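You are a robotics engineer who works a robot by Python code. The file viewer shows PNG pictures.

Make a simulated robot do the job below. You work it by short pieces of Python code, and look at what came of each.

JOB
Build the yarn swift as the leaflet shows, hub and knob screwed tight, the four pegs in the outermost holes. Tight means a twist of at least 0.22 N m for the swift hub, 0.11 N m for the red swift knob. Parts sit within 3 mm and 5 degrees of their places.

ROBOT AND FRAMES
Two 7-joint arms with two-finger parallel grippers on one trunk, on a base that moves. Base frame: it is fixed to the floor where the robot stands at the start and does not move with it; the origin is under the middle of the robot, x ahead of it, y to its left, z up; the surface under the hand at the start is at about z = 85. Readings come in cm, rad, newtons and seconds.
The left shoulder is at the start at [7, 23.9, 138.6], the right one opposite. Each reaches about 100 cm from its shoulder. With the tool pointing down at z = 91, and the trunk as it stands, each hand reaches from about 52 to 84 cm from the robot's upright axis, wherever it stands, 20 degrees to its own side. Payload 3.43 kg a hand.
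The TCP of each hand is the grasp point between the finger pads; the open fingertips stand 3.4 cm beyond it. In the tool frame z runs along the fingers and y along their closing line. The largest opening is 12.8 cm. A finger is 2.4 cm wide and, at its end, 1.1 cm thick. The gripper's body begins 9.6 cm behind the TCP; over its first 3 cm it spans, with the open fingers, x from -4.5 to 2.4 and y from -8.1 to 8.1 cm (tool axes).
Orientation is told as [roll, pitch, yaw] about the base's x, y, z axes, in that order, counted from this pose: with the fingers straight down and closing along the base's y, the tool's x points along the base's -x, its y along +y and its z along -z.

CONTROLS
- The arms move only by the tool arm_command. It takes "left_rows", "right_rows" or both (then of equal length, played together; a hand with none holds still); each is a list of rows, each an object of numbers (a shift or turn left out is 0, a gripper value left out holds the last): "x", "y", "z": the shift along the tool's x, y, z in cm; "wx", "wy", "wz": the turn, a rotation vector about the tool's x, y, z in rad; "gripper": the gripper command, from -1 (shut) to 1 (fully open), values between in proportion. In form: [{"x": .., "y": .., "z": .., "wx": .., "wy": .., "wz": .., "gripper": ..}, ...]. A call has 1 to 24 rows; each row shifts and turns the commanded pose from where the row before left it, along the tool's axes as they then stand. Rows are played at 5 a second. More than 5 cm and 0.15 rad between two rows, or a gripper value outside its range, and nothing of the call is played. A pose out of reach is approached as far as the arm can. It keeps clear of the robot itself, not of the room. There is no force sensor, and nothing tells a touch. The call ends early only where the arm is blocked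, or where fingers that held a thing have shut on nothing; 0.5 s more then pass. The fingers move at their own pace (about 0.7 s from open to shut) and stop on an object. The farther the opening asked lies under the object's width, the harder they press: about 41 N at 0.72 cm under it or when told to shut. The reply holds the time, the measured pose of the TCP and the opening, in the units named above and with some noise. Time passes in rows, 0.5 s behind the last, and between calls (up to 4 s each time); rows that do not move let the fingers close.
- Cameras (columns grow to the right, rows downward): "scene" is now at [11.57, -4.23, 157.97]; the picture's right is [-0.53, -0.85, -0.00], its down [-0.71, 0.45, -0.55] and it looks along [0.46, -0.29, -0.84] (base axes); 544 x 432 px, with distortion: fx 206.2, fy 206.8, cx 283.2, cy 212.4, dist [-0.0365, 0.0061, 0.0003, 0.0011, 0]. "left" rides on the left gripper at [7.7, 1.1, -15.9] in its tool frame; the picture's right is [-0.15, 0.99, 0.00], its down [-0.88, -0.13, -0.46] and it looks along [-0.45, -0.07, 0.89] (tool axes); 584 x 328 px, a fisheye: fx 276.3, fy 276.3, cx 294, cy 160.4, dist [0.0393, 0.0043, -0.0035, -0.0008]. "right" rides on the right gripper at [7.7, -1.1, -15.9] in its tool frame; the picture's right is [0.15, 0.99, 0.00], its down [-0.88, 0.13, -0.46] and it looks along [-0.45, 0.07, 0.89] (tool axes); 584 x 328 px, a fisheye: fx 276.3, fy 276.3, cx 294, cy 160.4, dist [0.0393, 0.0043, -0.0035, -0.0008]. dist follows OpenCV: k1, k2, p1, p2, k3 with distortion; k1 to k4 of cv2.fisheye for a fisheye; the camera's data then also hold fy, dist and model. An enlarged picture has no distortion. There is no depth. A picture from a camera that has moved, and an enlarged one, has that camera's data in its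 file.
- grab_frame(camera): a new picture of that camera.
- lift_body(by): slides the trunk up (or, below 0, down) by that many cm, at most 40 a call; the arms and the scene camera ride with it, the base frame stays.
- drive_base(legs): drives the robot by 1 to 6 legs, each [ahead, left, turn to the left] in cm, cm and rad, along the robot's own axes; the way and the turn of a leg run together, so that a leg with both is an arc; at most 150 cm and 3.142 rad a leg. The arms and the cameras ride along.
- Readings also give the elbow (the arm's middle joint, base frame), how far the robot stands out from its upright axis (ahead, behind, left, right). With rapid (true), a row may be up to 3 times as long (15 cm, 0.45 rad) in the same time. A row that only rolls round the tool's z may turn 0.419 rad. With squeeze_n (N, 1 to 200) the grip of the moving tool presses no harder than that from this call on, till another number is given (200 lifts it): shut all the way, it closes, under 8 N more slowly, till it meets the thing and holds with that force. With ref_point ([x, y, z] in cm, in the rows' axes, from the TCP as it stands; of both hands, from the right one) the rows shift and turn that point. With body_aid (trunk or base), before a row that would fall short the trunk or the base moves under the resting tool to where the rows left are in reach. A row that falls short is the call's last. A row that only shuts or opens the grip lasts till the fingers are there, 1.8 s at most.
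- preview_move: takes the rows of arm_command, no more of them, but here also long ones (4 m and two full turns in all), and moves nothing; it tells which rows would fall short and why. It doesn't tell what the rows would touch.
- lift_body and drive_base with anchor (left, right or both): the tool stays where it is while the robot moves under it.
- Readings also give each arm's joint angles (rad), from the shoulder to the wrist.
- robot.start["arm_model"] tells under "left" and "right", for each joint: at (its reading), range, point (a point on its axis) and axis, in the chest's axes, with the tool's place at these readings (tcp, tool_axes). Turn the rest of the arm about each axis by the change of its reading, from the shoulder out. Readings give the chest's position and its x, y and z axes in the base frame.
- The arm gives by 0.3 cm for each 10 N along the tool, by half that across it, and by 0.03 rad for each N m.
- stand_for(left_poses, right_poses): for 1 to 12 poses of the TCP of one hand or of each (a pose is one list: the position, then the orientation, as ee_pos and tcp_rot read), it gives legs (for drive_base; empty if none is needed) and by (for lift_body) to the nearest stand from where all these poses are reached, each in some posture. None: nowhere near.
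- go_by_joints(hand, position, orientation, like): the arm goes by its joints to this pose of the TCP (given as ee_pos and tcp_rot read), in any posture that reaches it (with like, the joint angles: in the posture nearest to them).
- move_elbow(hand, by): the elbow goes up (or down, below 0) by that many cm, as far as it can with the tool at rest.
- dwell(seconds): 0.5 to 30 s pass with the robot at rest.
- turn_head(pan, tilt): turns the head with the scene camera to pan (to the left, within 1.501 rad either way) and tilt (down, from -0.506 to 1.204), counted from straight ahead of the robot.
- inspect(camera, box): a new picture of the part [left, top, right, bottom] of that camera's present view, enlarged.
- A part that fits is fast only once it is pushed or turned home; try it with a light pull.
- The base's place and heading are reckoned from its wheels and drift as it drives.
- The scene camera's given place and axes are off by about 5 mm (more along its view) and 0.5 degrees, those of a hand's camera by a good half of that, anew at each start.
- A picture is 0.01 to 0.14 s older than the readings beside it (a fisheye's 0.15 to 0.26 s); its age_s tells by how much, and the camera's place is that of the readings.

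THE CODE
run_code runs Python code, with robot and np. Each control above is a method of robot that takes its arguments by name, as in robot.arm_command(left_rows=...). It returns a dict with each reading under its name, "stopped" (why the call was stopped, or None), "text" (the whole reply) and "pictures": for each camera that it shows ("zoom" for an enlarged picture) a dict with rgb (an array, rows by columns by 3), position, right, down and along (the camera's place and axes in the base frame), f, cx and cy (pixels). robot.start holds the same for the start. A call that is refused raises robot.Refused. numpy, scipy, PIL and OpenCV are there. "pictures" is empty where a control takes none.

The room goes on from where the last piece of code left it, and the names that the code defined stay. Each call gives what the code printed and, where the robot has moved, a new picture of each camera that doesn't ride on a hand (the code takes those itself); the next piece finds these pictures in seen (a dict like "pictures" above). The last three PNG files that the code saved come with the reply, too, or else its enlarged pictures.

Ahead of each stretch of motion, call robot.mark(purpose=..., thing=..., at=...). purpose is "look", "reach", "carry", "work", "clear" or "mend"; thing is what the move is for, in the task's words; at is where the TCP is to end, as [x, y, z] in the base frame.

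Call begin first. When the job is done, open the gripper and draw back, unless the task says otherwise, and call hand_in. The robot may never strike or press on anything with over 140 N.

Request:
begin()

```text
The code runs in /workdir/runs/start0.
time_s: 0.0
left_ee_pos: [43.53, -8.52, 119.9]
left_tcp_rot: [0.001, 0.0, 0.0]
left_opening: 12.79
left_joint angles: [2.421, -0.178, -2.295, 1.963, 2.431, -0.674, 1.365]
left_elbow: [36.44, 14.04, 168.53]
right_ee_pos: [40.64, -44.44, 113.01]
right_tcp_rot: [0.002, 0.0, 0.0]
right_opening: 12.79
right_joint angles: [-0.456, 1.927, 0.169, 2.274, 1.625, -1.131, 0.803]
right_elbow: [16.65, -63.86, 151.06]
trunk travel left (down, up): [-86.6, 7.4]
robot x, y, heading: [-0.1, 0.16, 0.003]
stands out: [48.3, 29.9, 30.6, 72.9]
chest position: [0.45, -0.41, 138.41]
chest axes: [[1.0, 0.0, -0.003], [0.0, 1.0, 0.0024], [0.003, -0.0024, 1.0]]
head pan, tilt: [-0.564, 0.99]
at 0 s; pictures: scene
```

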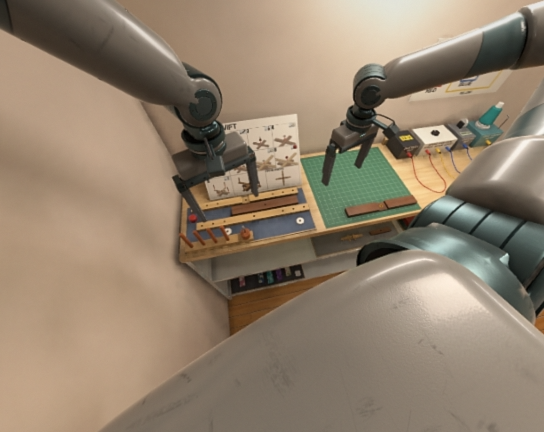

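```python
from PIL import Image
import json
def save(p,name): Image.fromarray(p['rgb']).save(name)
print(robot.start.keys())
print(robot.start['arm_model'])
r=robot.inspect(camera='scene',box=[200,105,310,205]); save(r['pictures']['zoom'],'a.png')
r=robot.grab_frame(camera='left'); save(r['pictures']['left'],'b.png')
r=robot.grab_frame(camera='right'); save(r['pictures']['right'],'c.png')
print(r['text'])
print({k:v for k,v in r['pictures']['right'].items() if k!='rgb'})
```

```text
dict_keys(['stopped', 'text', 'time_s', 'left_ee_pos', 'left_tcp_rot', 'left_opening', 'left_joint angles', 'left_elbow', 'right_ee_pos', 'right_tcp_rot', 'right_opening', 'right_joint angles', 'right_elbow', 'trunk travel left (down, up)', 'robot x, y, heading', 'stands out', 'chest position', 'chest axes', 'head pan, tilt', 'pictures', 'arm_model'])
{'left': {'at': [2.4199, -0.17837, -2.29563, 1.96402, 2.43194, -0.67457, 1.36572], 'range': [[-1.15192, 2.96706], [-0.40143, 2.56563], [-2.56563, 2.56563], [0.03491, 2.51327], [-2.86234, 2.86234], [-2.00713, 2.00713], [-3.00197, 3.00197]], 'point': [[6.59, 16.66, 0.02], [6.59, 24.27, 0.0], [14.91, 22.02, 9.52], [35.69, 14.34, 30.0], [39.58, 6.27, 23.19], [42.59, -7.79, 5.39], [42.62, -7.82, -0.11]], 'axis': [[0.0, -1.0, 0.0024], [-0.7527, 0.0016, 0.6584], [-0.6479, 0.1757, -0.7412], [0.6409, 0.6515, -0.4059], [-0.1319, 0.6144, 0.7779], [-0.9789, -0.2043, -0.0046], [-0.0055, 0.0039, 1.0]], 'slides': [False, False, False, False, False, False, False], 'tcp': [42.72, -7.89, -18.21], 'tool_axes': [[-1.0, -0.0006, -0.0055], [-0.0006, 1.0, -0.0039], [0.0055, -0.0039, -1.0]]}, 'right': {'at': [-0.45571, 1.92702, 0.16947, 2.27347, 1.62403, -1.13132, 0.8025], 'range': [[-1.15192, 2.96706], [-0.40143, 2.56563], [-2.56563, 2.56563], [0.03491, 2.51327], [-2.86234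, 2.86234], [-2.00713, 2.00713], [-3.00197, 3.00197]], 'point': [[6.59, -16.0, 0.09], [6.59, -23.61, 0.11], [8.55, -35.65, 4.17], [16.24, -63.54, 12.7], [25.43, -58.76, 8.3], [39.86, -43.89, -1.42], [39.88, -43.91, -6.92]], 'axis': [[0.0, -1.0, 0.0024], [-0.8993, 0.001, 0.4374], [0.1525, -0.9365, 0.3158], [0.2524, 0.3458, 0.9037], [0.6306, 0.6496, -0.4247], [0.7195, -0.6945, 0.0059], [0.0048, -0.0035, -1.0]], 'slides': [False, False, False, False, False, False, False], 'tcp': [39.97, -43.97, -25.02], 'tool_axes': [[-1.0, -0.0005, -0.0048], [-0.0005, 1.0, -0.0035], [0.0048, -0.0035, -1.0]]}}
taken
{'position': array([ 33.1 , -45.65, 128.84]), 'right': array([-1.465e-01,  9.893e-01,  3.000e-04]), 'down': array([0.8815, 0.1304, 0.4538]), 'along': array([ 0.4489,  0.0668, -0.8911]), 'f': 276.3, 'cx': 294.0, 'cy': 160.4, 'fy': 276.3, 'dist': array([ 0.0393,  0.0043, -0.0035, -0.0008]), 'model': 'fisheye', 'age_s': 0.239}
at 0 s; pictures: a.png, b.png, c.png
```

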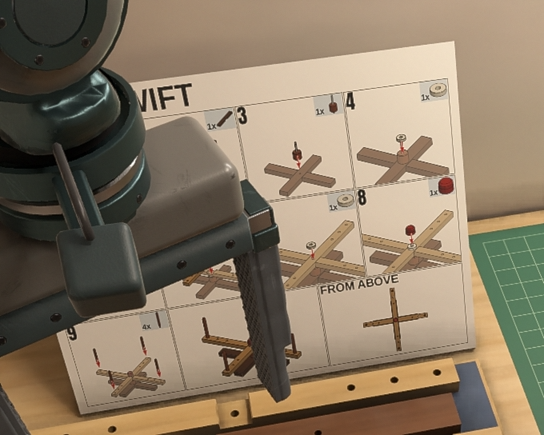

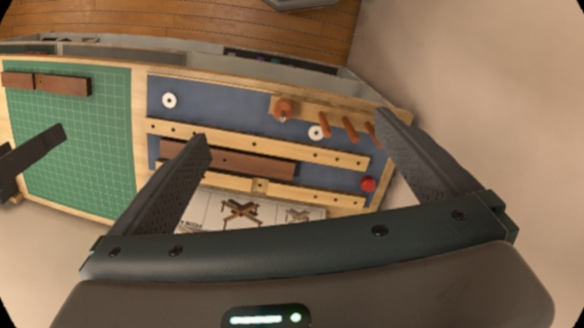

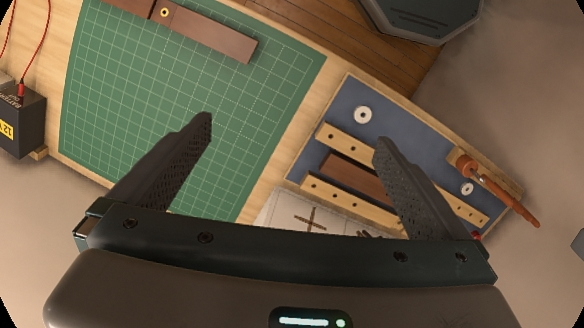

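```python
def zoom(cam,box,name):
    r=robot.inspect(camera=cam,box=box); p=r['pictures']['zoom']; save(p,name); return p
z1=zoom('scene',[245,115,300,180],'a.png')
z2=zoom('scene',[175,175,320,255],'b.png')
z3=zoom('scene',[300,140,430,235],'c.png')
print({k:v for k,v in z1.items() if k!='rgb'}, z1['rgb'].shape)
print({k:v for k,v in robot.start['pictures']['scene'].items() if k!='rgb'})
```

```text
{'position': array([ 11.57,  -4.23, 157.97]), 'right': array([-5.343e-01, -8.453e-01, -4.000e-04]), 'down': array([-0.7082,  0.4479, -0.5457]), 'along': array([ 0.4615, -0.2913, -0.838 ]), 'f': 1364.0, 'cx': 343.7, 'cy': 649.2, 'age_s': 0.121} (435, 544, 3)
{'position': array([ 11.57,  -4.23, 157.97]), 'right': array([-5.343e-01, -8.453e-01, -4.000e-04]), 'down': array([-0.7082,  0.4479, -0.5457]), 'along': array([ 0.4615, -0.2913, -0.838 ]), 'f': 206.2, 'cx': 283.2, 'cy': 212.4, 'fy': 206.8, 'dist': array([-0.0365,  0.0061,  0.0003,  0.0011,  0.    ]), 'model': 'radial', 'age_s': 0.121}
at 0 s; pictures: a.png, b.png, c.png
```

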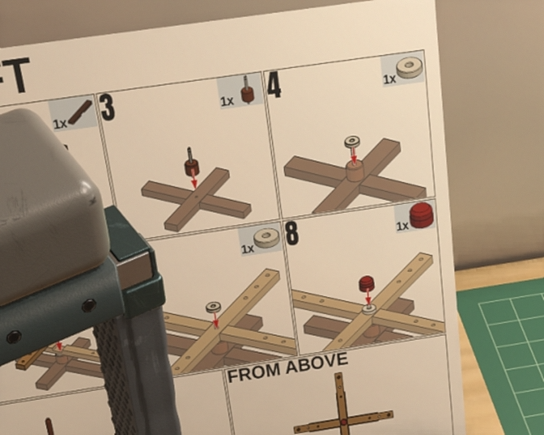

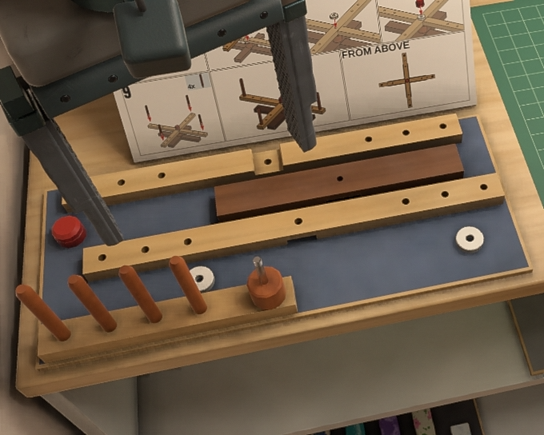

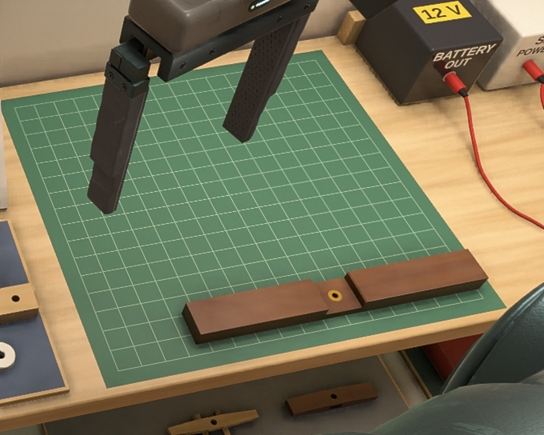

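```python
import cv2
from scipy.spatial.transform import Rotation as Rot
def ray(p,u,v):
    f=p['f']; fy=p.get('fy',f)
    K=np.array([[f,0,p['cx']],[0,fy,p['cy']],[0,0,1.]])
    pt=np.array([[[u,v]]],float)
    m=p.get('model')
    if m=='fisheye': x,y=cv2.fisheye.undistortPoints(pt,K,np.array(p['dist'],float))[0,0]
    elif m=='radial': x,y=cv2.undistortPoints(pt,K,np.array(p['dist'],float))[0,0]
    else: x,y=(u-p['cx'])/f,(v-p['cy'])/fy
    d=np.array(p['along'])+x*np.array(p['right'])+y*np.array(p['down'])
    return np.array(p['position'],float),d/np.linalg.norm(d)
def onz(p,u,v,z):
    o,d=ray(p,u,v); return o+d*(z-o[2])/d[2]
def proj(p,P):
    P=np.atleast_2d(np.array(P,float))-np.array(p['position'])
    C=np.stack([P@p['right'],P@p['down'],P@p['along']],1)
    f=p['f']; fy=p.get('fy',f); m=p.get('model')
    x=C[:,0]/C[:,2]; y=C[:,1]/C[:,2]
    if m=='fisheye':
        r=np.hypot(C[:,0],C[:,1]); th=np.arctan2(r,C[:,2]); k=p['dist']
        td=th*(1+k[0]*th**2+k[1]*th**4+k[2]*th**6+k[3]*th**8)
        x=td*C[:,0]/np.maximum(r,1e-9); y=td*C[:,1]/np.maximum(r,1e-9)
    elif m=='radial':
        k1,k2,p1,p2,k3=p['dist']; r2=x*x+y*y; s=1+k1*r2+k2*r2**2+k3*r2**3
        x,y=x*s+2*p1*x*y+p2*(r2+2*x*x), y*s+p1*(r2+2*y*y)+2*p2*x*y
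    return np.stack([f*x+p['cx'],fy*y+p['cy']],1)
def tri(obs):
    A=np.zeros((3,3)); b=np.zeros(3); rs=[ray(*o) for o in obs]
    for o,d in rs:
        M=np.eye(3)-np.outer(d,d); A+=M; b+=M@o
    X=np.linalg.solve(A,b)
    return X,[round(float(np.linalg.norm(np.cross(X-o,d))),2) for o,d in rs]
def rect(p,c,ang,w,h,z,s=20):
    # image right = direction ang, image up = ang+90deg
    ex=np.array([np.cos(ang),np.sin(ang)]); ey=np.array([-np.sin(ang),np.cos(ang)])
    U,V=np.meshgrid(np.arange(int(w*s)),np.arange(int(h*s)))
    XY=np.array(c[:2])+((U/s-w/2)[...,None]*ex+(h/2-V/s)[...,None]*ey)
    P=np.concatenate([XY,np.full(U.shape+(1,),z)],2).reshape(-1,3)
    uv=proj(p,P).reshape(U.shape+(2,)).astype(np.float32)
    return cv2.remap(p['rgb'],uv[...,0],uv[...,1],cv2.INTER_CUBIC)
np.set_printoptions(precision=2,suppress=True,linewidth=150)
for n,(u,v) in dict(matTL=(2,101),matTR=(322,50),matBL=(108,387),matBR=(505,308),barL=(190,318),barR=(478,264),nut=(335,295)).items(): print(n,onz(z3,u,v,85 if 'mat' in n else 86.5))
for n,(u,v) in dict(trayBL=(38,365),trayBR=(530,270),trayTR=(477,114),trayTL=(43,190),w1=(470,238),w2=(201,277),hub=(266,285),knob=(68,228),arm1c=(298,221),arm2c=(268,161),bar2c=(339,179),leafL=(133,162),leafR=(474,107)).items(): print(n,onz(z2,u,v,85 if n[0] in 'tl' else 86.5))
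L0=robot.grab_frame(camera='left')['pictures']['left']
R0=robot.grab_frame(camera='right')['pictures']['right']
zl1=zoom('left',[250,80,400,215],'a.png')
zl2=zoom('left',[140,80,300,215],'b.png')
zr1=zoom('right',[100,0,270,100],'c.png')
```

```text
matTL [ 74.71 -54.52  85.  ]
matTR [ 60.25 -95.27  85.  ]
matBL [ 36.01 -40.18  85.  ]
matBR [ 21.24 -81.03  85.  ]
barL [ 37.29 -51.47  86.5 ]
barR [ 26.19 -81.8   86.5 ]
nut [ 31.45 -66.02  86.5 ]
trayBL [55.65 11.74 85.  ]
trayBR [ 37.9  -36.53  85.  ]
trayTR [ 58.84 -44.29  85.  ]
trayTL [76.31  4.61 85.  ]
w1 [ 43.98 -32.76  86.5 ]
w2 [55.18 -6.12 86.5 ]
hub [ 50.68 -11.48  86.5 ]
knob [68.55  3.7  86.5 ]
arm1c [ 55.9 -18.   86.5]
arm2c [ 65.04 -18.91  86.5 ]
bar2c [ 58.41 -24.61  86.5 ]
leafL [74.56 -5.65 85.  ]
leafR [ 59.96 -44.62  85.  ]
at 0 s; pictures: a.png, b.png, c.png
```

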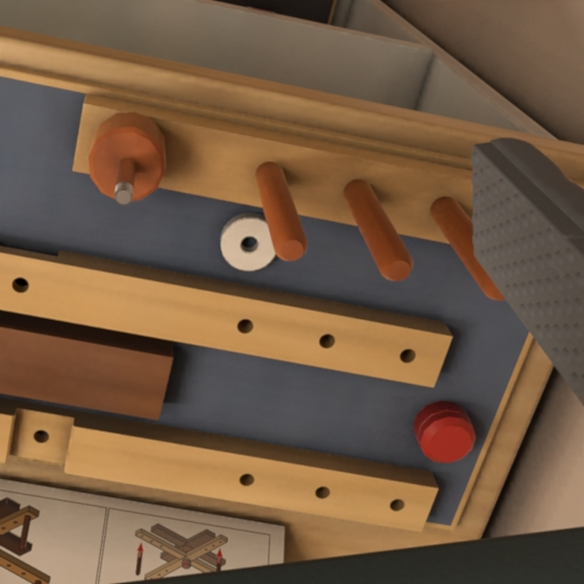

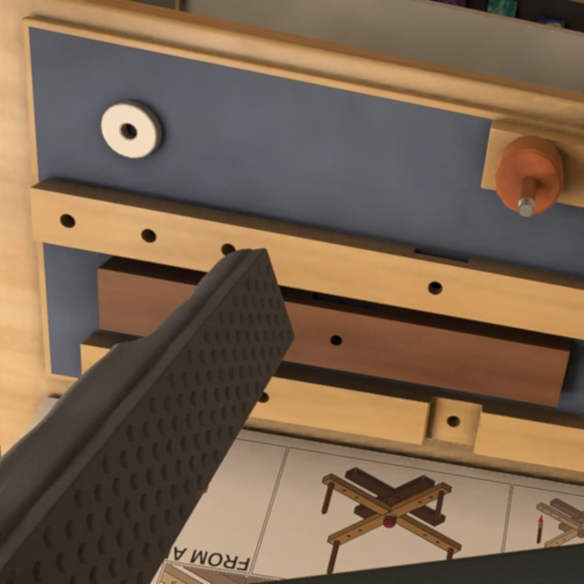

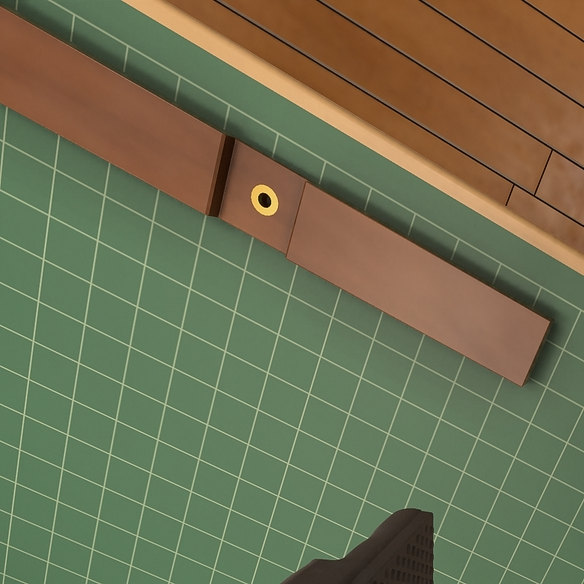

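```python
def zat(cam,P,half,name,ref=None):
    if ref is None: ref=robot.grab_frame(camera=cam)['pictures'][cam]
    u,v=proj(ref,P)[0]; H,W=ref['rgb'].shape[:2]
    hv=half if cam!='scene' else half*0.79
    u=min(max(u,half),W-half); v=min(max(v,hv),H-hv)
    return zoom(cam,[float(u-half),float(v-hv),float(u+half),float(v+hv)],name)
hS=zat('scene',[49,-11,90],14,'a.png')
hL=zat('left',[49,-11,90],25,'b.png')
hR=zat('right',[49,-11,90],35,'c.png')
for p in (hS,hL,hR): print({k:v for k,v in p.items() if k!='rgb'}, p['rgb'].shape)
```

```text
{'position': array([ 11.57,  -4.23, 157.97]), 'right': array([-0.53, -0.85, -0.  ]), 'down': array([-0.71,  0.45, -0.55]), 'along': array([ 0.46, -0.29, -0.84]), 'f': 2952.6, 'cx': 824.9, 'cy': -75.6, 'age_s': 0.121} (435, 544, 3)
{'position': array([ 35.78,  -7.26, 135.91]), 'right': array([ 0.15,  0.99, -0.  ]), 'down': array([ 0.88, -0.13,  0.45]), 'along': array([ 0.45, -0.07, -0.89]), 'f': 2178.6, 'cx': 373.8, 'cy': 700.1, 'age_s': 0.192} (584, 584, 3)
{'position': array([ 33.1 , -45.65, 128.84]), 'right': array([-0.15,  0.99,  0.  ]), 'down': array([0.88, 0.13, 0.45]), 'along': array([ 0.45,  0.07, -0.89]), 'f': 1537.7, 'cx': -850.9, 'cy': 257.1, 'age_s': 0.239} (584, 584, 3)
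at 0 s; pictures: a.png, b.png, c.png
```

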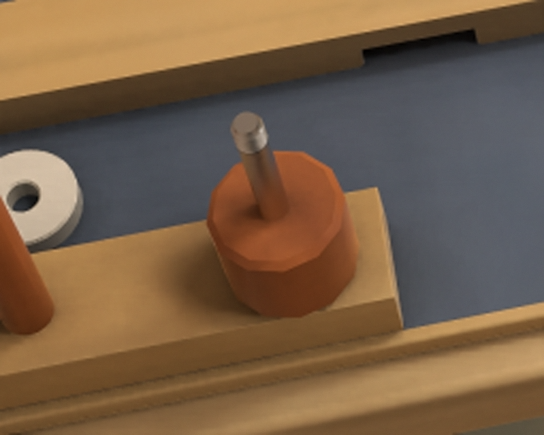

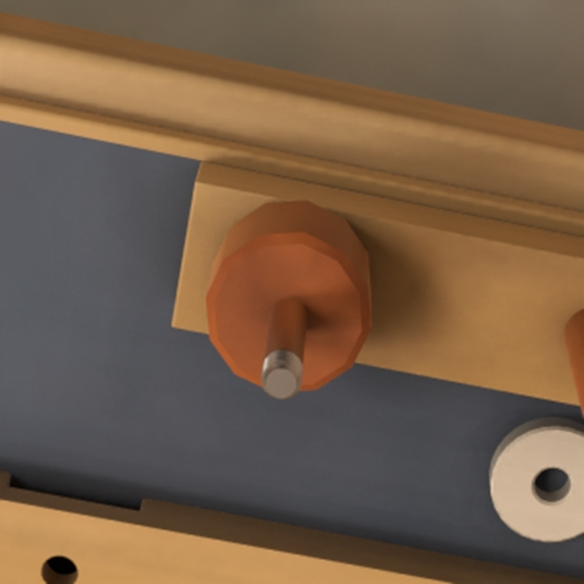

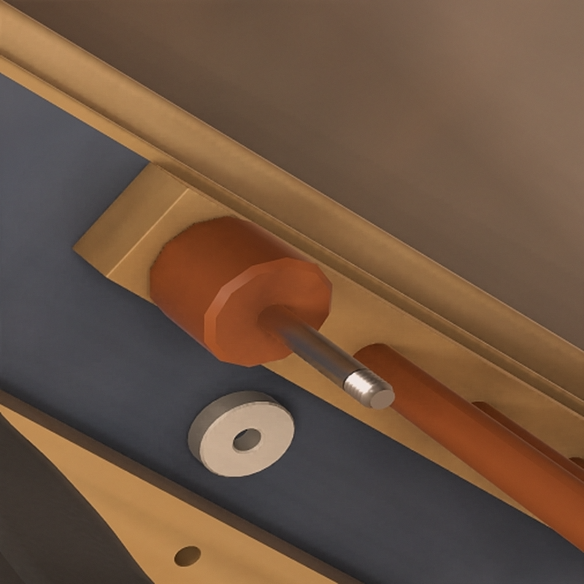

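```python
print('tip',tri([(hS,246,124),(hL,281,383),(hR,382,399)]), tri([(hL,281,383),(hR,382,399)]))
print('hubtop',tri([(hS,276,210),(hL,289,314),(hR,270,313)]),tri([(hL,289,314),(hR,270,313)]))
print('rackcorner far',tri([(hS,377,187),(hL,173,326),(hR,107,277)]),tri([(hL,173,326),(hR,107,277)]))
print('rackcorner near',tri([(hS,397,296),(hL,197,181),(hR,188,188)]),tri([(hL,197,181),(hR,188,188)]))
print('rack bottom near',tri([(hS,402,328),(hL,202,161),(hR,150,162)]))
print('washer',tri([(hS,23,197),(hL,552,485),(hR,246,439)]),tri([(hL,552,485),(hR,246,439)]))
print('hub dia',np.linalg.norm(onz(hL,207,314,90.5)-onz(hL,372,314,90.5)))
print('axle dia',np.linalg.norm(onz(hL,262,375,95)-onz(hL,303,379,95)))
print('washer dia',2*np.linalg.norm(onz(hL,492,485,86.3)-onz(hL,552,485,86.3)), np.linalg.norm(onz(hL,532,485,86.3)-onz(hL,571,485,86.3)))
kS=zat('scene',[68.5,3.7,87],14,'a.png')
kL=zat('left',[68.5,3.7,87],25,'b.png')
pR=zat('right',[56,0,90],50,'c.png')
```

```text
tip (array([ 49.23, -11.09,  95.02]), [0.31, 0.03, 0.28]) (array([ 49.33, -11.11,  95.19]), [0.12, 0.12])
hubtop (array([ 49.19, -11.09,  90.54]), [0.31, 0.04, 0.28]) (array([ 49.29, -11.11,  90.72]), [0.11, 0.11])
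rackcorner far (array([ 49.93, -13.99,  87.73]), [0.32, 0.03, 0.29]) (array([ 50.03, -14.  ,  87.92]), [0.12, 0.12])
rackcorner near (array([ 46.78, -12.89,  87.71]), [0.32, 0.02, 0.32]) (array([ 46.9 , -12.87,  87.87]), [0.15, 0.15])
rack bottom near (array([ 46.8 , -12.86,  85.77]), [0.29, 0.04, 0.3])
washer (array([55.56, -5.84, 86.37]), [0.32, 0.05, 0.26]) (array([55.66, -5.85, 86.53]), [0.1, 0.1])
hub dia 3.5411457006824043
axle dia 0.8061949374293264
washer dia 2.920554425636052 0.9491664513666487
at 0 s; pictures: a.png, b.png, c.png
```

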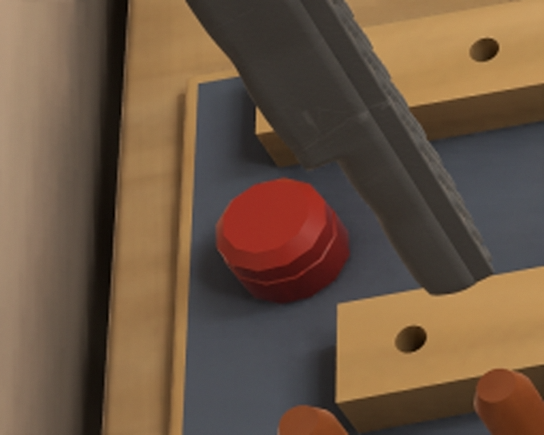

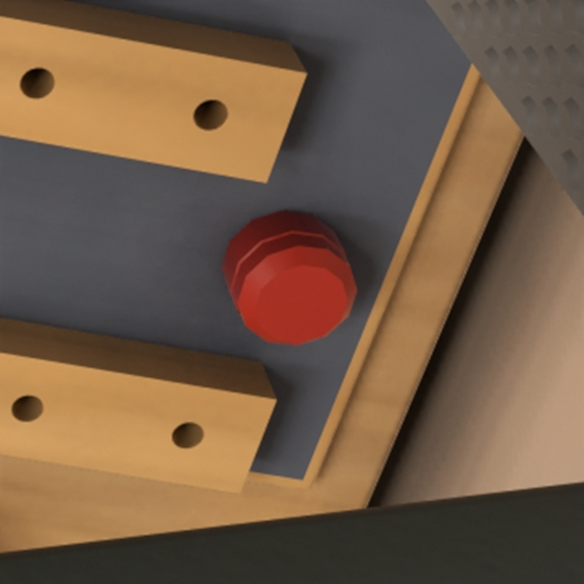

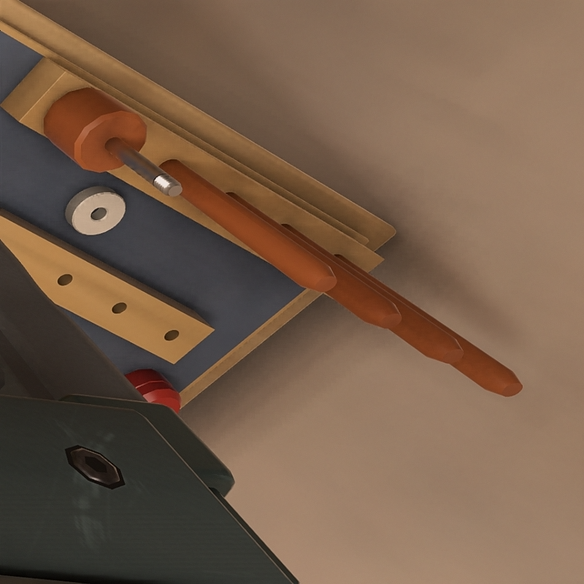

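```python
T0=-0.347
def toB(P,t=None):
    t=T0 if t is None else t
    P=np.array(P,float); return np.array([P[0]*np.cos(t)+P[1]*np.sin(t),-P[0]*np.sin(t)+P[1]*np.cos(t),P[2]])
def frB(P,t=None):
    t=T0 if t is None else t
    return toB(P,-t)
def tb(n,obs):
    X,e=tri(obs); print(n,toB(X),e); return X
tb('knobtop',[(kS,274,217),(kL,294,304)])
tb('armU hole3',[(kS,410,338),(kL,210,114),(pR,171,335)])
tb('armU corner far',[(kS,338,304),(kL,267,183),(pR,173,363)])
tb('armU corner near',[(kS,337,402),(kL,306,73),(pR,215,329)])
tb('armU corner near bot',[(kS,355,430),(kL,291,42)])
tb('armL corner near',[(kS,256,135),(kL,277,399)])
tb('armL hole2',[(kS,484,49),(kL,27,408)])
tb('tray corner',[(kS,198,83),(kL,303,479)])
tb('peg1 top',[(z2,175,260),(zl1,291,249),(pR,329,283)])
tb('peg2 top',[(z2,125,269),(zl1,398,269),(pR,393,320)])
print('peg3',toB(onz(pR,457,355,95.8)),'peg4',toB(onz(pR,515,390,95.8)))
print('table left edge',toB(onz(kS,122,100,85)),toB(onz(kS,103,430,85)),toB(onz(kL,525,140,85)),toB(onz(kL,370,500,85)))
print('wall?',toB(onz(kS,100,100,85)),toB(onz(kS,85,430,85)),toB(onz(kL,540,160,85)),toB(onz(kL,388,500,85)))
print('knob dia',np.linalg.norm(onz(kL,231,290,87.7)-onz(kL,357,292,87.7)), 'hole dia',np.linalg.norm(onz(kL,193,114,87.3)-onz(kL,228,114,87.3)))
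S0=robot.grab_frame(camera='scene')['pictures']['scene']
for n,(u,v) in dict(matTL=(2,101),matTR=(322,50),matBL=(108,387),matBR=(505,308),barL=(190,318),barR=(478,264),nut=(335,295),batt=(400,104)).items(): print(n,toB(onz(z3,u,v,85.2 if 'at' in n else 86.5)))
for n,(u,v) in dict(trayBL=(38,365),trayBR=(530,270),trayTR=(477,114),trayTL=(43,190),w1=(470,238),w2=(201,277),arm1c=(298,221),arm2c=(268,161),bar2c=(339,179),leafL=(133,162),leafR=(474,107)).items(): print(n,toB(onz(z2,u,v,85.5 if n[0] in 'tl' else 86.5 if n[0]=='w' else 87.3)))
a=zoom('scene',[100,60,400,360],'a.png')
b=zoom('scene',[340,60,544,240],'b.png')
```

```text
knobtop [63.95 27.32 86.15] [0.25, 0.25]
armU hole3 [58.41 23.07 87.38] [0.31, 0.07, 0.26]
armU corner far [60.   25.07 87.33] [0.35, 0.13, 0.23]
armU corner near [56.8  25.02 87.42] [0.33, 0.09, 0.25]
armU corner near bot [57.14 25.36 84.81] [0.13, 0.13]
armL corner near [67.08 27.93 86.01] [0.25, 0.25]
armL hole2 [69.86 21.78 84.47] [0.18, 0.18]
tray corner [70.41 30.18 84.68] [0.25, 0.25]
peg1 top [49.99 13.26 97.67] [0.26, 0.03, 0.24]
peg2 top [50.02 17.72 97.64] [0.26, 0.07, 0.24]
peg3 [50.38 25.73 95.8 ] peg4 [50.47 30.5  95.8 ]
table left edge [69.79 32.02 85.  ] [58.46 31.99 85.  ] [58.63 32.43 85.  ] [70.74 32.41 85.  ]
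wall? [69.93 32.66 85.  ] [58.57 32.48 85.  ] [59.12 33.05 85.  ] [70.64 32.92 85.  ]
knob dia 3.291840382756888 hole dia 0.8813780822938013
matTL [ 88.59 -25.8   85.2 ]
matTR [ 88.85 -68.91  85.2 ]
matBL [ 47.43 -25.47  85.2 ]
matBR [ 47.43 -68.79  85.2 ]
barL [ 52.58 -35.72  86.5 ]
barR [ 52.45 -68.02  86.5 ]
nut [ 52.03 -51.39  86.5 ]
batt [ 77.48 -73.67  85.2 ]
trayBL [48.09 29.76 85.5 ]
trayBR [ 47.82 -21.32  85.5 ]
trayTR [ 70.   -21.49  85.5 ]
trayTL [69.79 30.08 85.5 ]
w1 [ 52.5  -15.85  86.5 ]
w2 [53.98 13.01 86.5 ]
arm1c [58.17  2.06 87.3 ]
arm2c [66.97  4.29 87.3 ]
bar2c [62.73 -3.24 87.3 ]
leafL [71.63 19.9  85.5 ]
leafR [ 71.16 -21.42  85.5 ]
at 0 s; pictures: a.png, b.png
```

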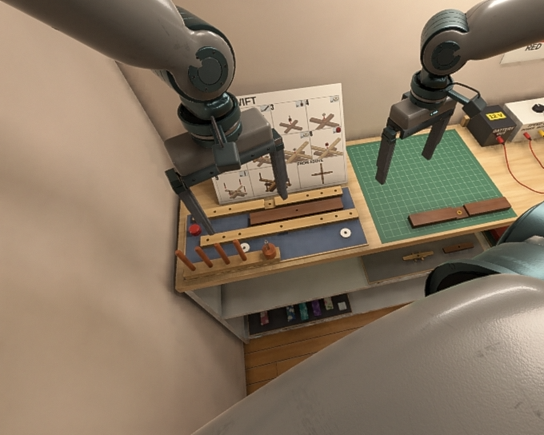

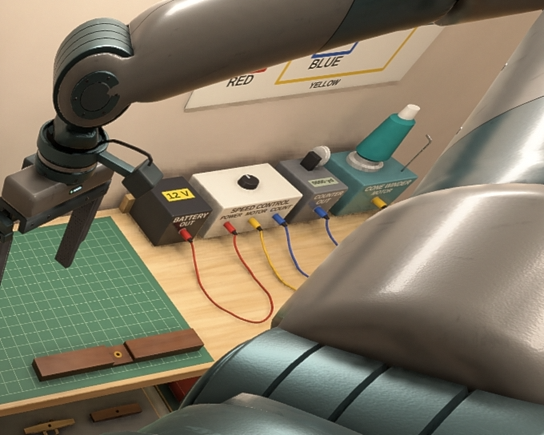

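```python
eS=zat('scene',frB([63,-18,87]),18,'a.png')
eL=zat('left',frB([62,-17,87]),35,'b.png')
eR=zat('right',frB([62,-17,87]),45,'c.png')
```

```text
at 0 s; pictures: a.png, b.png, c.png
```

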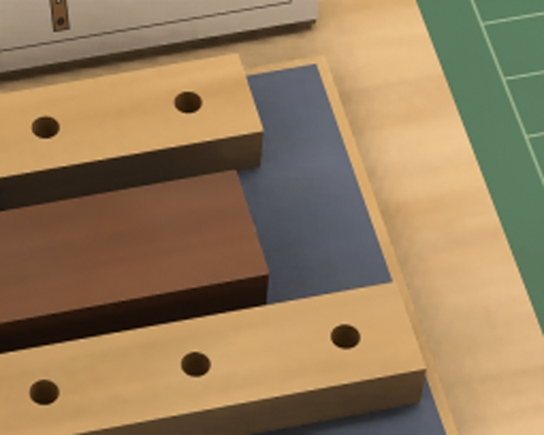

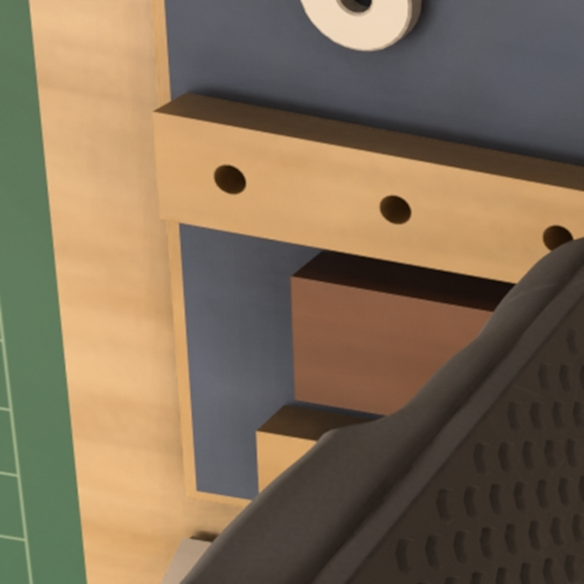

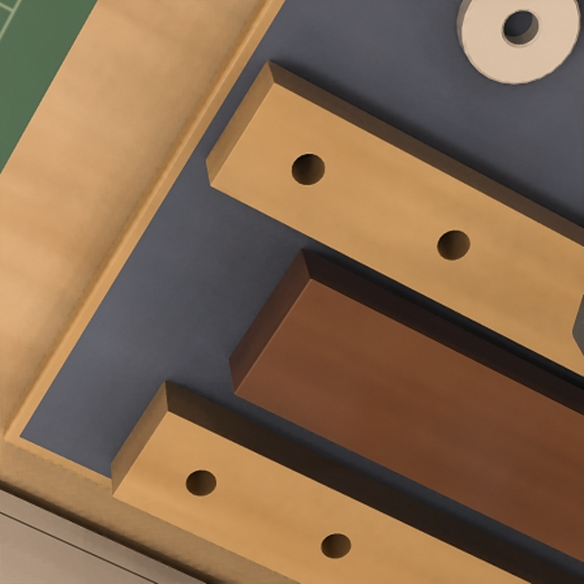

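```python
tb('armU near',[(eS,425,369),(eL,154,113),(eR,274,82)])
tb('armU near bot',[(eS,420,402),(eL,193,93),(eR,270,61)])
tb('armU far',[(eS,391,282),(eL,160,219),(eR,210,185)])
tb('armU hole',[(eS,345,336),(eL,230,179),(eR,308,169)])
tb('armU hole2',[(eS,195,364),(eL,395,209),(eR,453,245)])
tb('footU near',[(eS,268,273),(eL,291,277),(eR,310,278)])
tb('footU near bot',[(eL,324,251),(eR,304,249)])
tb('footU far',[(eS,236,170),(eL,295,400),(eR,236,394)])
tb('armL near',[(eS,263,131),(eL,257,431),(eR,168,411)])
tb('armL near bot',[(eS,260,167),(eL,287,405),(eR,166,381)])
tb('armL far',[(eS,240,54),(eR,114,496)])
tb('armL hole',[(eS,188,102),(eR,201,483)])
tb('tray corner',[(eS,317,64),(eL,196,491),(eR,20,437)])
fS=zat('scene',frB([52,-51.4,87]),14,'a.png')
fR=zat('right',frB([52,-51.4,87]),28,'b.png')
fL=zat('left',frB([52,-51.4,87]),25,'c.png')
```

```text
armU near [ 56.67 -20.7   87.75] [0.34, 0.15, 0.24]
armU near bot [ 56.66 -20.63  85.98] [0.35, 0.09, 0.27]
armU far [ 59.8  -20.67  87.79] [0.32, 0.17, 0.21]
armU hole [ 58.22 -18.74  87.81] [0.32, 0.12, 0.24]
armU hole2 [ 58.25 -14.29  87.74] [0.32, 0.11, 0.25]
footU near [ 60.78 -17.12  87.96] [0.32, 0.15, 0.21]
footU near bot [ 60.82 -17.01  86.3 ] [0.06, 0.06]
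footU far [ 64.62 -17.09  88.09] [0.37, 0.18, 0.2]
armL near [ 66.07 -18.34  87.83] [0.35, 0.17, 0.19]
armL near bot [ 66.09 -18.31  86.06] [0.37, 0.17, 0.22]
armL far [ 69.01 -18.36  87.9 ] [0.28, 0.28]
armL hole [ 67.6  -16.38  87.74] [0.26, 0.26]
tray corner [ 69.58 -21.1   86.21] [0.39, 0.21, 0.19]
at 0 s; pictures: a.png, b.png, c.png
```

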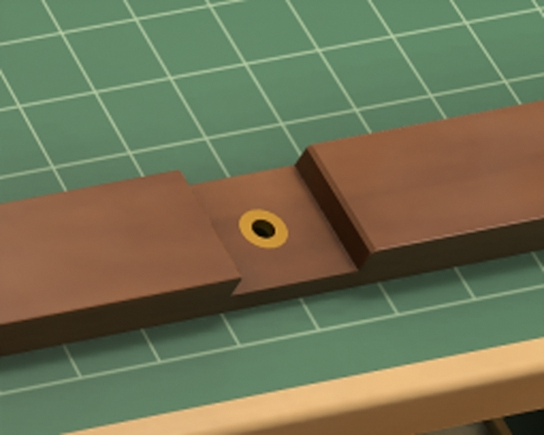

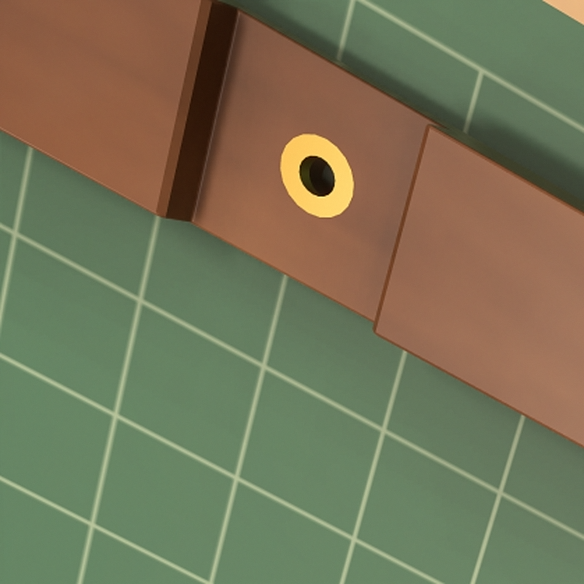

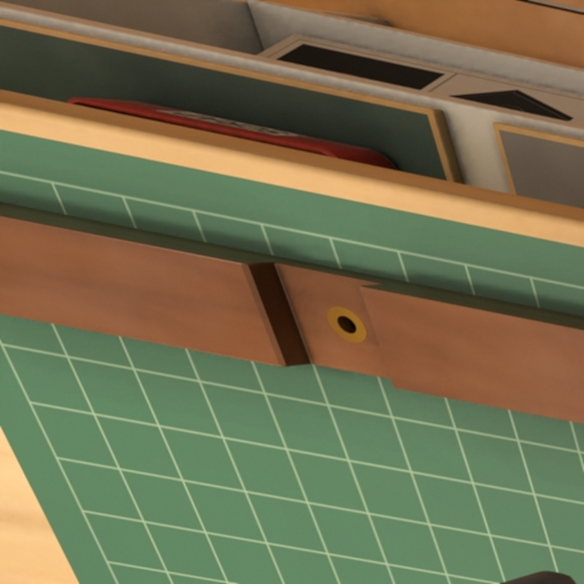

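```python
tb('nut',[(fS,263,229),(fR,317,176),(fL,347,324)])
tb('notch floor near R',[(fS,360,270),(fR,238,12),(fL,274,263)])
tb('notch floor far R',[(fS,296,167),(fR,191,221),(fL,311,364)])
tb('notch top near R',[(fS,377,250),(fL,243,264)])
tb('notch top far R',[(fS,315,145),(fR,158,215),(fL,281,365)])
tb('notch top near L',[(fS,237,278),(fR,432,127),(fL,362,288)])
tb('notch top far L',[(fS,180,171),(fR,378,333),(fL,396,388)])
print('nut hole dia',np.linalg.norm(onz(fR,299,176,86.5)-onz(fR,335,176,86.5)))
gS=zat('scene',[40.64,-38,112],14,'a.png')
gL=zat('left',[40.64,-38,112],40,'b.png')
gS2=zat('scene',[43.5,-15,119],16,'c.png')
```

```text
nut [ 52.35 -51.34  86.44] [0.35, 0.36, 0.22]
notch floor near R [ 50.44 -53.41  86.38] [0.38, 0.42, 0.24]
notch floor far R [ 54.29 -53.36  86.43] [0.41, 0.38, 0.27]
notch top near R [ 50.5  -54.07  86.97] [0.2, 0.2]
notch top far R [ 54.29 -53.49  87.4 ] [0.39, 0.42, 0.21]
notch top near L [ 50.44 -49.19  87.34] [0.35, 0.33, 0.25]
notch top far L [ 54.28 -49.18  87.42] [0.39, 0.36, 0.22]
nut hole dia 0.6975189938580929
at 0 s; pictures: a.png, b.png, c.png
```

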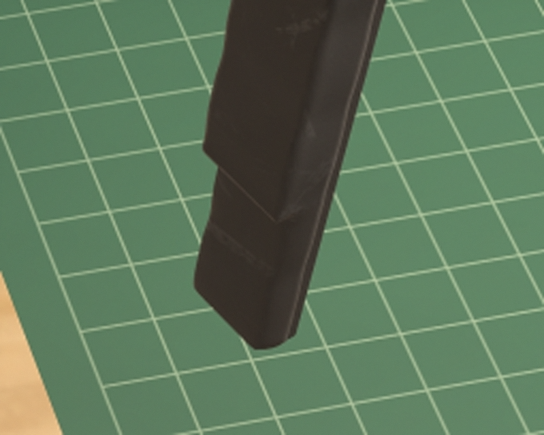

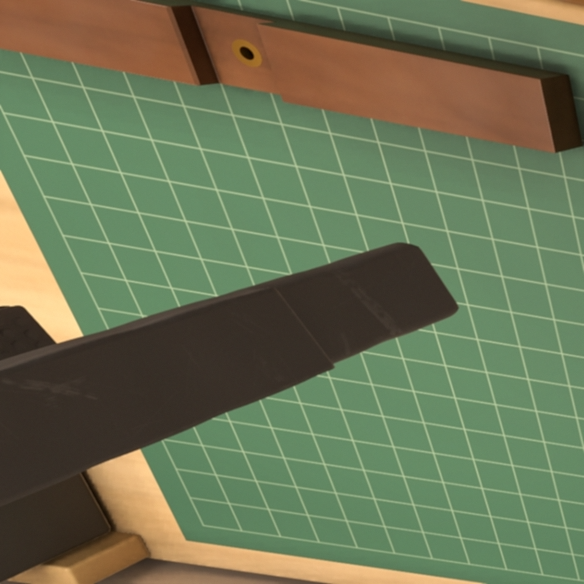

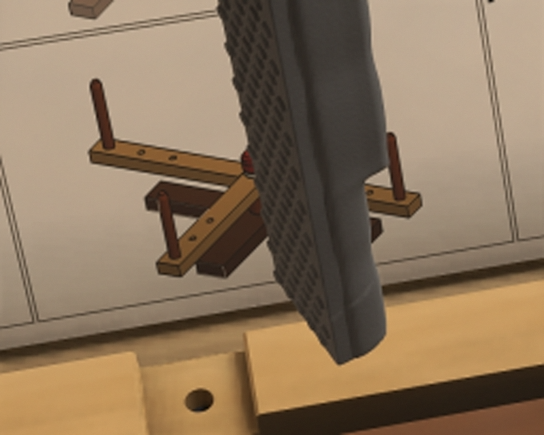

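```python
AM=robot.start['arm_model']
def fk(hand,q):
    m=AM[hand]; R=np.eye(3); t=np.zeros(3); pts=[]; axs=[]
    for i in range(7):
        p=np.array(m['point'][i]); a=np.array(m['axis'][i]); a=a/np.linalg.norm(a)
        pts.append(R@p+t); axs.append(R@a)
        Ri=Rot.from_rotvec(a*(q[i]-m['at'][i])).as_matrix(); ti=p-Ri@p
        t=R@ti+t; R=R@Ri
    return R@np.array(m['tcp'])+t, R@np.array(m['tool_axes']).T, np.array(pts), np.array(axs)
RD=np.diag([-1.,1,-1])
def Rof(rpy): return Rot.from_euler('xyz',rpy).as_matrix()@RD
def rpyof(R): return Rot.from_matrix(R@RD).as_euler('xyz')
st=robot.start
for h in('left','right'):
    p,R,pts,_=fk(h,st[h+'_joint angles']); C=np.array(st['chest axes']).T
    print(C@p+st['chest position'],rpyof(C@R),C@pts[3]+st['chest position'])
print(robot.grab_frame(camera='left').keys())
r=robot.preview_move(left_rows=[{'x':-10,'y':-15,'z':25}]); print(r)
print('base front?',onz(R0,440,45,20),onz(R0,400,37,20),onz(R0,480,15,20),onz(L0,280,10,20),onz(L0,335,4,20))
print('table front',toB(onz(z3,250,379,85.2)),toB(onz(z3,100,409,85.2)),'back',toB(onz(z3,50,84,85.2)),toB(onz(z3,320,40,85.2)))
a=zoom('right',[330,0,530,120],'a.png')
b=zoom('scene',[170,210,380,345],'b.png')
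```

```text
[ 43.18  -8.32 120.13] [-0. -0. -0.] [ 36.2   13.87 168.37]
[ 40.3  -44.29 113.14] [-0. -0. -0.] [ 16.73 -63.98 150.9 ]
dict_keys(['stopped', 'text', 'taken', 'pictures'])
{'stopped': None, 'text': 'every row is in reach', 'every row is in reach': '', 'pictures': {}}
base front? [26.58 14.   20.  ] [27.97 -4.23 20.  ] [ 8.3 30.1 20. ] [ 27.34 -11.68  20.  ] [27.77 10.31 20.  ]
table front [ 45.28 -39.42  85.2 ] [ 45.31 -23.93  85.2 ] back [ 90.26 -32.5   85.2 ] [ 90.73 -69.57  85.2 ]
at 0 s; pictures: scene, a.png, b.png
```

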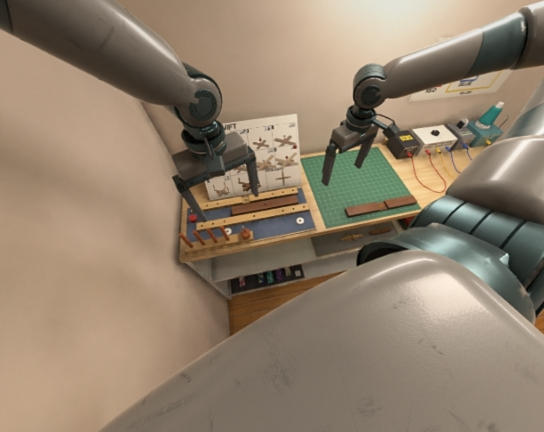

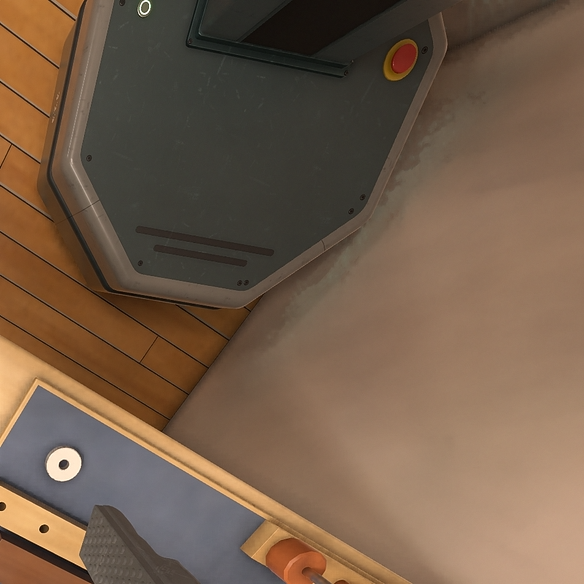

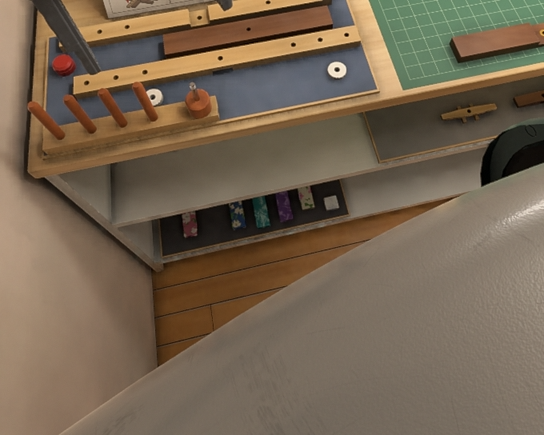

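```python
print('wall floor',toB(onz(b,153,272,0)),toB(onz(b,158,364,0)),toB(onz(a,165,427,0)),toB(onz(a,250,312,0)))
from scipy.optimize import least_squares
def RB(yaw=0,tilt=None,t=None):
    # tool orientation, yaw relative to bench; tilt = rotvec in bench axes applied after
    t=T0 if t is None else t
    R=Rot.from_euler('z',yaw).as_matrix()@RD
    if tilt is not None: R=Rot.from_rotvec(tilt).as_matrix()@R
    return Rot.from_euler('z',t).as_matrix()@R
def ik(hand,p,R,q0,n=60):
    q=np.array(q0,float); lim=np.array(AM[hand]['range'])
    for _ in range(n):
        pp,RR,pts,ax=fk(hand,q)
        e=np.r_[(p-pp)/30,Rot.from_matrix(R@RR.T).as_rotvec()]
        if np.linalg.norm(e)<1e-4: break
        J=np.vstack([np.cross(ax,pp-pts).T/30,ax.T])
        s=min(1,0.15/np.linalg.norm(e))
        q=np.clip(q+J.T@np.linalg.solve(J@J.T+1e-4*np.eye(6),e*s),lim[:,0],lim[:,1])
    return q,np.linalg.norm(e),pts
A=np.array([64,-46.])
poses=[('foot pick',[62.7,-1,90],1.57),('foot place',[*A,89.5],0),('hub pick',[50,6.3,91.7],0),('hub place',[*A,91.3],0),('w1',[52.5,-16,89.4],0),('armL',[67.6,1,90],1.57),('armL place',[*A,95],1.57),('knob',[63.3,26.7,90],1.57),('knob place',[*A,97.5],1.57),('peg4',[50,26.7,99],1.57),('hL',[A[0],A[1]+21,104],0.8),('hF',[A[0]+21,A[1],106],0),('hR',[A[0],A[1]-21,106],0),('hN',[A[0]-21,A[1],104],0)]
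for base,zc in(([10,-34],123),):
    q=st['left_joint angles']; ch=np.array([base[0]+.5,base[1]-.5,zc])
    print(base,zc)
    for n,P,y in poses:
        q,e,pts=ik('left',np.array(P)-ch,RB(y,t=0),q)
        print(n,q,round(e,3),pts[3]+ch)
    q=st['right_joint angles']
    for n,P,y,tl in[('r pick',[52.4,-61,89],1.57,0.7),('r hold',[64,-56,89],1.57,0.7)]:
        q,e,pts=ik('right',np.array(P)-ch,RB(y,[tl,0,0],t=0),q); print(n,q,round(e,3),pts[3]+ch,pts[5]+ch)
    q=st['right_joint angles']
    for n,P,y,tl in[('r pick',[52.4,-61,89],-1.57,0.7),('r hold',[64,-56,89],-1.57,0.7)]:
        q,e,pts=ik('right',np.array(P)-ch,RB(y,[tl,0,0],t=0),q); print(n,q,round(e,3),pts[3]+ch,pts[5]+ch)
a=zoom('scene',[160,55,270,185],'a.png')
b=zoom('scene',[315,55,415,165],'b.png')
```

```text
wall floor [47.96 33.06  0.  ] [25.23 33.37  0.  ] [45.87 34.44  0.  ] [16.17 34.32  0.  ]
[10, -34] 123
foot pick [ 2.49  0.32 -2.57  2.34  2.27 -0.16  2.07] 1.408 [ 44.11   1.45 154.29]
foot place [ 1.92 -0.22 -2.35  1.54  2.1  -0.8   1.39] 0.0 [ 56.63 -21.61 135.34]
hub pick [ 2.19  1.27 -2.57  2.32  1.43 -1.17  0.99] 0.0 [ 30.37  30.18 129.01]
hub place [ 1.75 -0.06 -2.04  1.55  1.79 -1.11  1.52] 0.0 [ 59.21 -15.81 129.36]
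w1 [ 1.9   0.58 -2.35  2.33  1.36 -0.96  1.7 ] 0.0 [ 52.89  11.39 132.83]
armL [ 1.93  0.84 -2.38  1.82  1.69 -1.01  2.42] 0.0 [ 46.17  20.29 131.27]
armL place [ 1.93 -0.12 -2.17  1.57  2.01 -0.98  3.  ] 0.003 [ 57.2  -18.   136.29]
knob [ 2.08  1.2  -2.57  1.54  1.79 -1.08  1.76] 0.0 [ 33.24  29.14 128.89]
knob place [ 1.95 -0.1  -2.12  1.57  2.02 -1.03  3.  ] 0.001 [ 57.03 -17.11 137.24]
peg4 [ 2.64  1.73 -2.51  1.93  1.48 -1.74  1.84] 0.0 [ 17.08  32.35 117.31]
hL [ 2.11  0.38 -2.18  1.93  1.96 -1.07  2.1 ] 0.0 [ 52.9    3.24 142.53]
hF [ 1.69 -0.4  -1.98  0.12  2.04 -1.63  0.54] 0.175 [ 55.3  -29.71 125.41]
hR [-1.15  2.57  1.45  0.03  1.7  -1.85 -3.  ] 4.109 [ 51.59  10.4  138.16]
hN [-1.15  2.57  1.22  0.03  1.53 -1.72 -3.  ] 3.886 [ 51.86  10.56 137.29]
r pick [-1.15  2.    0.5   2.15  2.23 -0.45 -1.31] 0.001 [ 35.77 -96.43 128.45] [ 52.41 -76.21 107.06]
r hold [-1.15  2.36  0.5   1.87  2.86 -0.43 -1.74] 0.113 [ 46.98 -87.19 133.46] [ 64.71 -71.2  109.52]
r pick [-1.11  2.04  0.42  2.15  2.32 -0.41  1.74] 0.0 [ 36.72 -95.75 129.76] [ 52.4  -76.2  107.05]
r hold [-1.15  2.36  0.5   1.87  2.86 -0.43  1.4 ] 0.113 [ 46.98 -87.19 133.46] [ 64.7  -71.2  109.51]
at 0 s; pictures: a.png, b.png
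```

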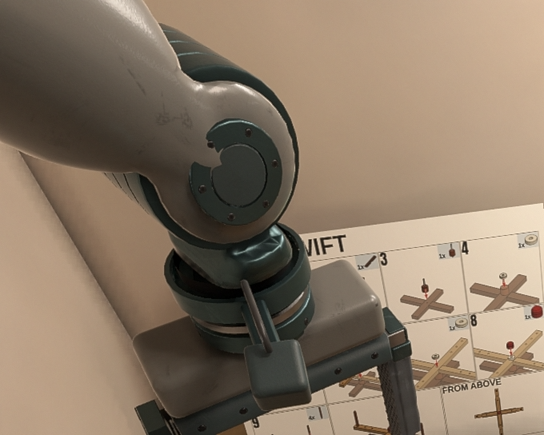

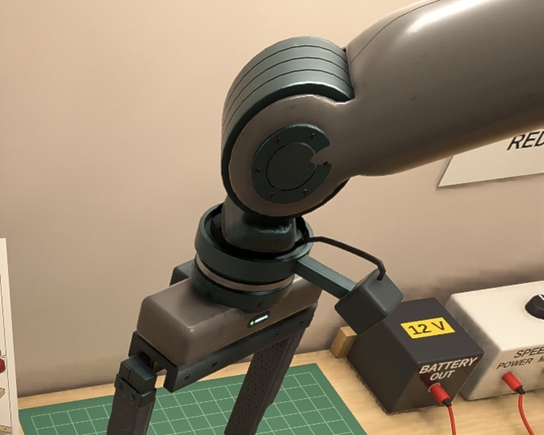

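```python
def rowof(p0,R0_,p1,R1,g=None):
    d=R0_.T@(np.array(p1)-np.array(p0)); w=Rot.from_matrix(R0_.T@R1).as_rotvec()
    r=dict(x=float(d[0]),y=float(d[1]),z=float(d[2]),wx=float(w[0]),wy=float(w[1]),wz=float(w[2]))
    if g is not None: r['gripper']=float(g)
    return r
A=np.array([63.5,-46.])
poses=[('foot pick',[62.7,-1,90],1.57),('foot place',[*A,89.5],0),('hub pick',[50,6.3,91.7],0),('hub place',[*A,91.3],1.2),('hub turn',[*A,91.3],-1.5),('hub turn',[*A,91.3],-4.0),('hub turn',[*A,91.3],-1.5),('w1',[52.5,-16,89.4],0),('armL',[67.6,1,90],-1.57),('armL place',[*A,95],-1.57),('w2',[54.2,13.4,89.4],0),('knob',[63.3,26.7,90],1.57),('knob place',[*A,97.5],1.2),('peg4',[50,26.7,97],1.57),('hL',[A[0],A[1]+21,103],0),('hF',[A[0]+21,A[1],103],0),('hR',[A[0],A[1]-21,103],0),('hN',[A[0]-21,A[1],103],0)]
def test(base,hd,dz,poses,hand='left'):
    p0=np.array(st[hand+'_ee_pos']); R0_=Rof(st[hand+'_tcp_rot']); rows=[]; q=st[hand+'_joint angles']
    for ps in poses:
        n,P,y=ps[:3]
        p=toB(np.array(P)-[base[0],base[1],dz],hd); R=RB(y,ps[3] if len(ps)>3 else None,t=-hd)
        rows.append(rowof(p0,R0_,p,R))
        for s in np.linspace(0,1,8)[1:]:
            q,e,pts=ik(hand,p0+(p-p0)*s-st['chest position'],R0_@Rot.from_rotvec(Rot.from_matrix(R0_.T@R).as_rotvec()*s).as_matrix(),q)
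        print(n,q,round(e,3),toB(pts[3]+st['chest position'],-hd)+[base[0],base[1],dz])
        p0,R0_=p,R
    print(robot.preview_move(**{hand+'_rows':rows[:7]})['text'])
    if len(rows)>7:
        n,P,y=poses[6][:3]
        first=rowof(np.array(st[hand+'_ee_pos']),Rof(st[hand+'_tcp_rot']),toB(np.array(P)-[base[0],base[1],dz],hd),RB(y,t=-hd))
        print(robot.preview_move(**{hand+'_rows':[first]+rows[7:]})['text'])
poses2=[p for p in poses]
try: test([7,-42],-0.175,-6,poses[:15])
except Exception as e: print(e)
try: test([7,-42],-0.175,-6,poses[13:])
except Exception as e: print(e)
for y in (1.57,-1.57):
    test([7,-42],-0.175,-6,[('r pick',[52.4,-63,88.5],y,[0.8,0,0]),('r hold',[63.5,-58,88.5],y,[0.8,0,0])],'right')
```

```text
foot pick [ 1.89  1.17 -2.57  1.84  1.5  -0.87  2.38] 0.0 [ 42.75  15.31 135.49]
foot place [ 1.67  0.23 -2.28  1.7   1.59 -0.88  1.6 ] 0.0 [ 60.99 -19.94 134.5 ]
hub pick [ 2.06  1.71 -2.52  2.09  1.27 -1.21  0.65] 0.0 [ 23.34  22.69 128.11]
hub place [ 1.58  0.31 -2.09  1.72  1.5  -1.07  2.79] 0.0 [ 60.91 -16.58 131.36]
hub turn [ 1.62  0.29 -2.14  1.72  1.53 -1.02  0.1 ] 0.0 [ 60.98 -17.35 132.69]
hub turn [ 1.64  0.28 -2.17  1.72  1.55 -0.99 -2.4 ] 0.0 [ 60.99 -17.79 133.37]
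hub turn [ 1.62  0.29 -2.14  1.72  1.53 -1.02  0.1 ] 0.0 [ 60.98 -17.37 132.72]
w1 [ 1.61  1.06 -2.29  2.25  1.11 -1.04  1.48] 0.0 [ 47.04  11.98 131.18]
armL [ 1.78  1.14 -2.42  1.66  1.61 -0.91 -0.93] 0.0 [ 44.25  14.3  134.13]
armL place [ 1.71  0.29 -2.16  1.76  1.61 -1.01  0.02] 0.0 [ 60.79 -17.41 136.45]
w2 [ 1.98  1.63 -2.51  1.82  1.4  -1.07  0.42] 0.0 [ 26.22  22.37 129.73]
knob [ 1.82  1.36 -2.54  1.17  1.95 -0.94  1.41] 0.0 [ 36.23  19.21 132.43]
knob place [ 1.78  0.28 -2.19  1.78  1.68 -0.99  2.78] 0.0 [ 60.43 -17.71 139.37]
peg4 [ 2.24  1.93 -2.26  1.63  1.34 -1.53  1.53] 0.0 [ 16.57  22.08 122.67]
hL [ 1.99  0.76 -2.33  2.05  1.65 -1.03  1.32] 0.0 [ 53.19   2.34 143.63]
every row is in reach
row 9 goes too far
peg4 [ 2.39  1.98 -2.31  1.63  1.27 -1.62  1.5 ] 0.0 [ 16.62  21.33 119.86]
hL [ 2.    0.75 -2.35  2.05  1.66 -1.02  1.32] 0.0 [ 53.22   2.1  144.01]
hF [ 1.69  0.14 -2.12  0.91  2.01 -1.25  0.84] 0.0 [ 60.69 -23.91 136.02]
hR [ 1.79 -0.17 -2.1   1.26  1.99 -1.12  1.45] 0.0 [ 56.81 -36.7  140.03]
hN [ 2.07  0.04 -2.27  2.36  1.5  -0.75  2.33] 0.0 [ 55.96 -27.19 151.27]
every row is in reach
r pick [-1.15  2.43  0.65  1.95  2.86 -0.27 -1.91] 0.752 [ 36.58 -98.39 144.06]
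r hold [-1.15  2.57  0.76  1.69  2.86 -0.39 -1.83] 0.941 [ 40.35 -94.05 145.62]
right hand would fall short: row 1, 2 (row 1: joint 1, 2 at its end (1 is at the shoulder); short by 10.0 cm and 0.489 rad; another posture of the arm reaches the last pose; with body_aid the robot looks for a place from which the rows are in reach)
r pick [-1.15  2.45  0.63  1.94  2.86 -0.27  1.19] 0.744 [ 37.06 -97.93 144.19]
r hold [-1.15  2.57  0.76  1.69  2.86 -0.39  1.31] 0.941 [ 40.35 -94.05 145.62]
right hand would fall short: row 1, 2 (row 1: joint 1, 2, 5 at its end (1 is at the shoulder); short by 12.1 cm and 0.506 rad; another posture of the arm reaches the last pose; with body_aid the robot looks for a place from which the rows are in reach)
at 0 s; pictures: scene
```

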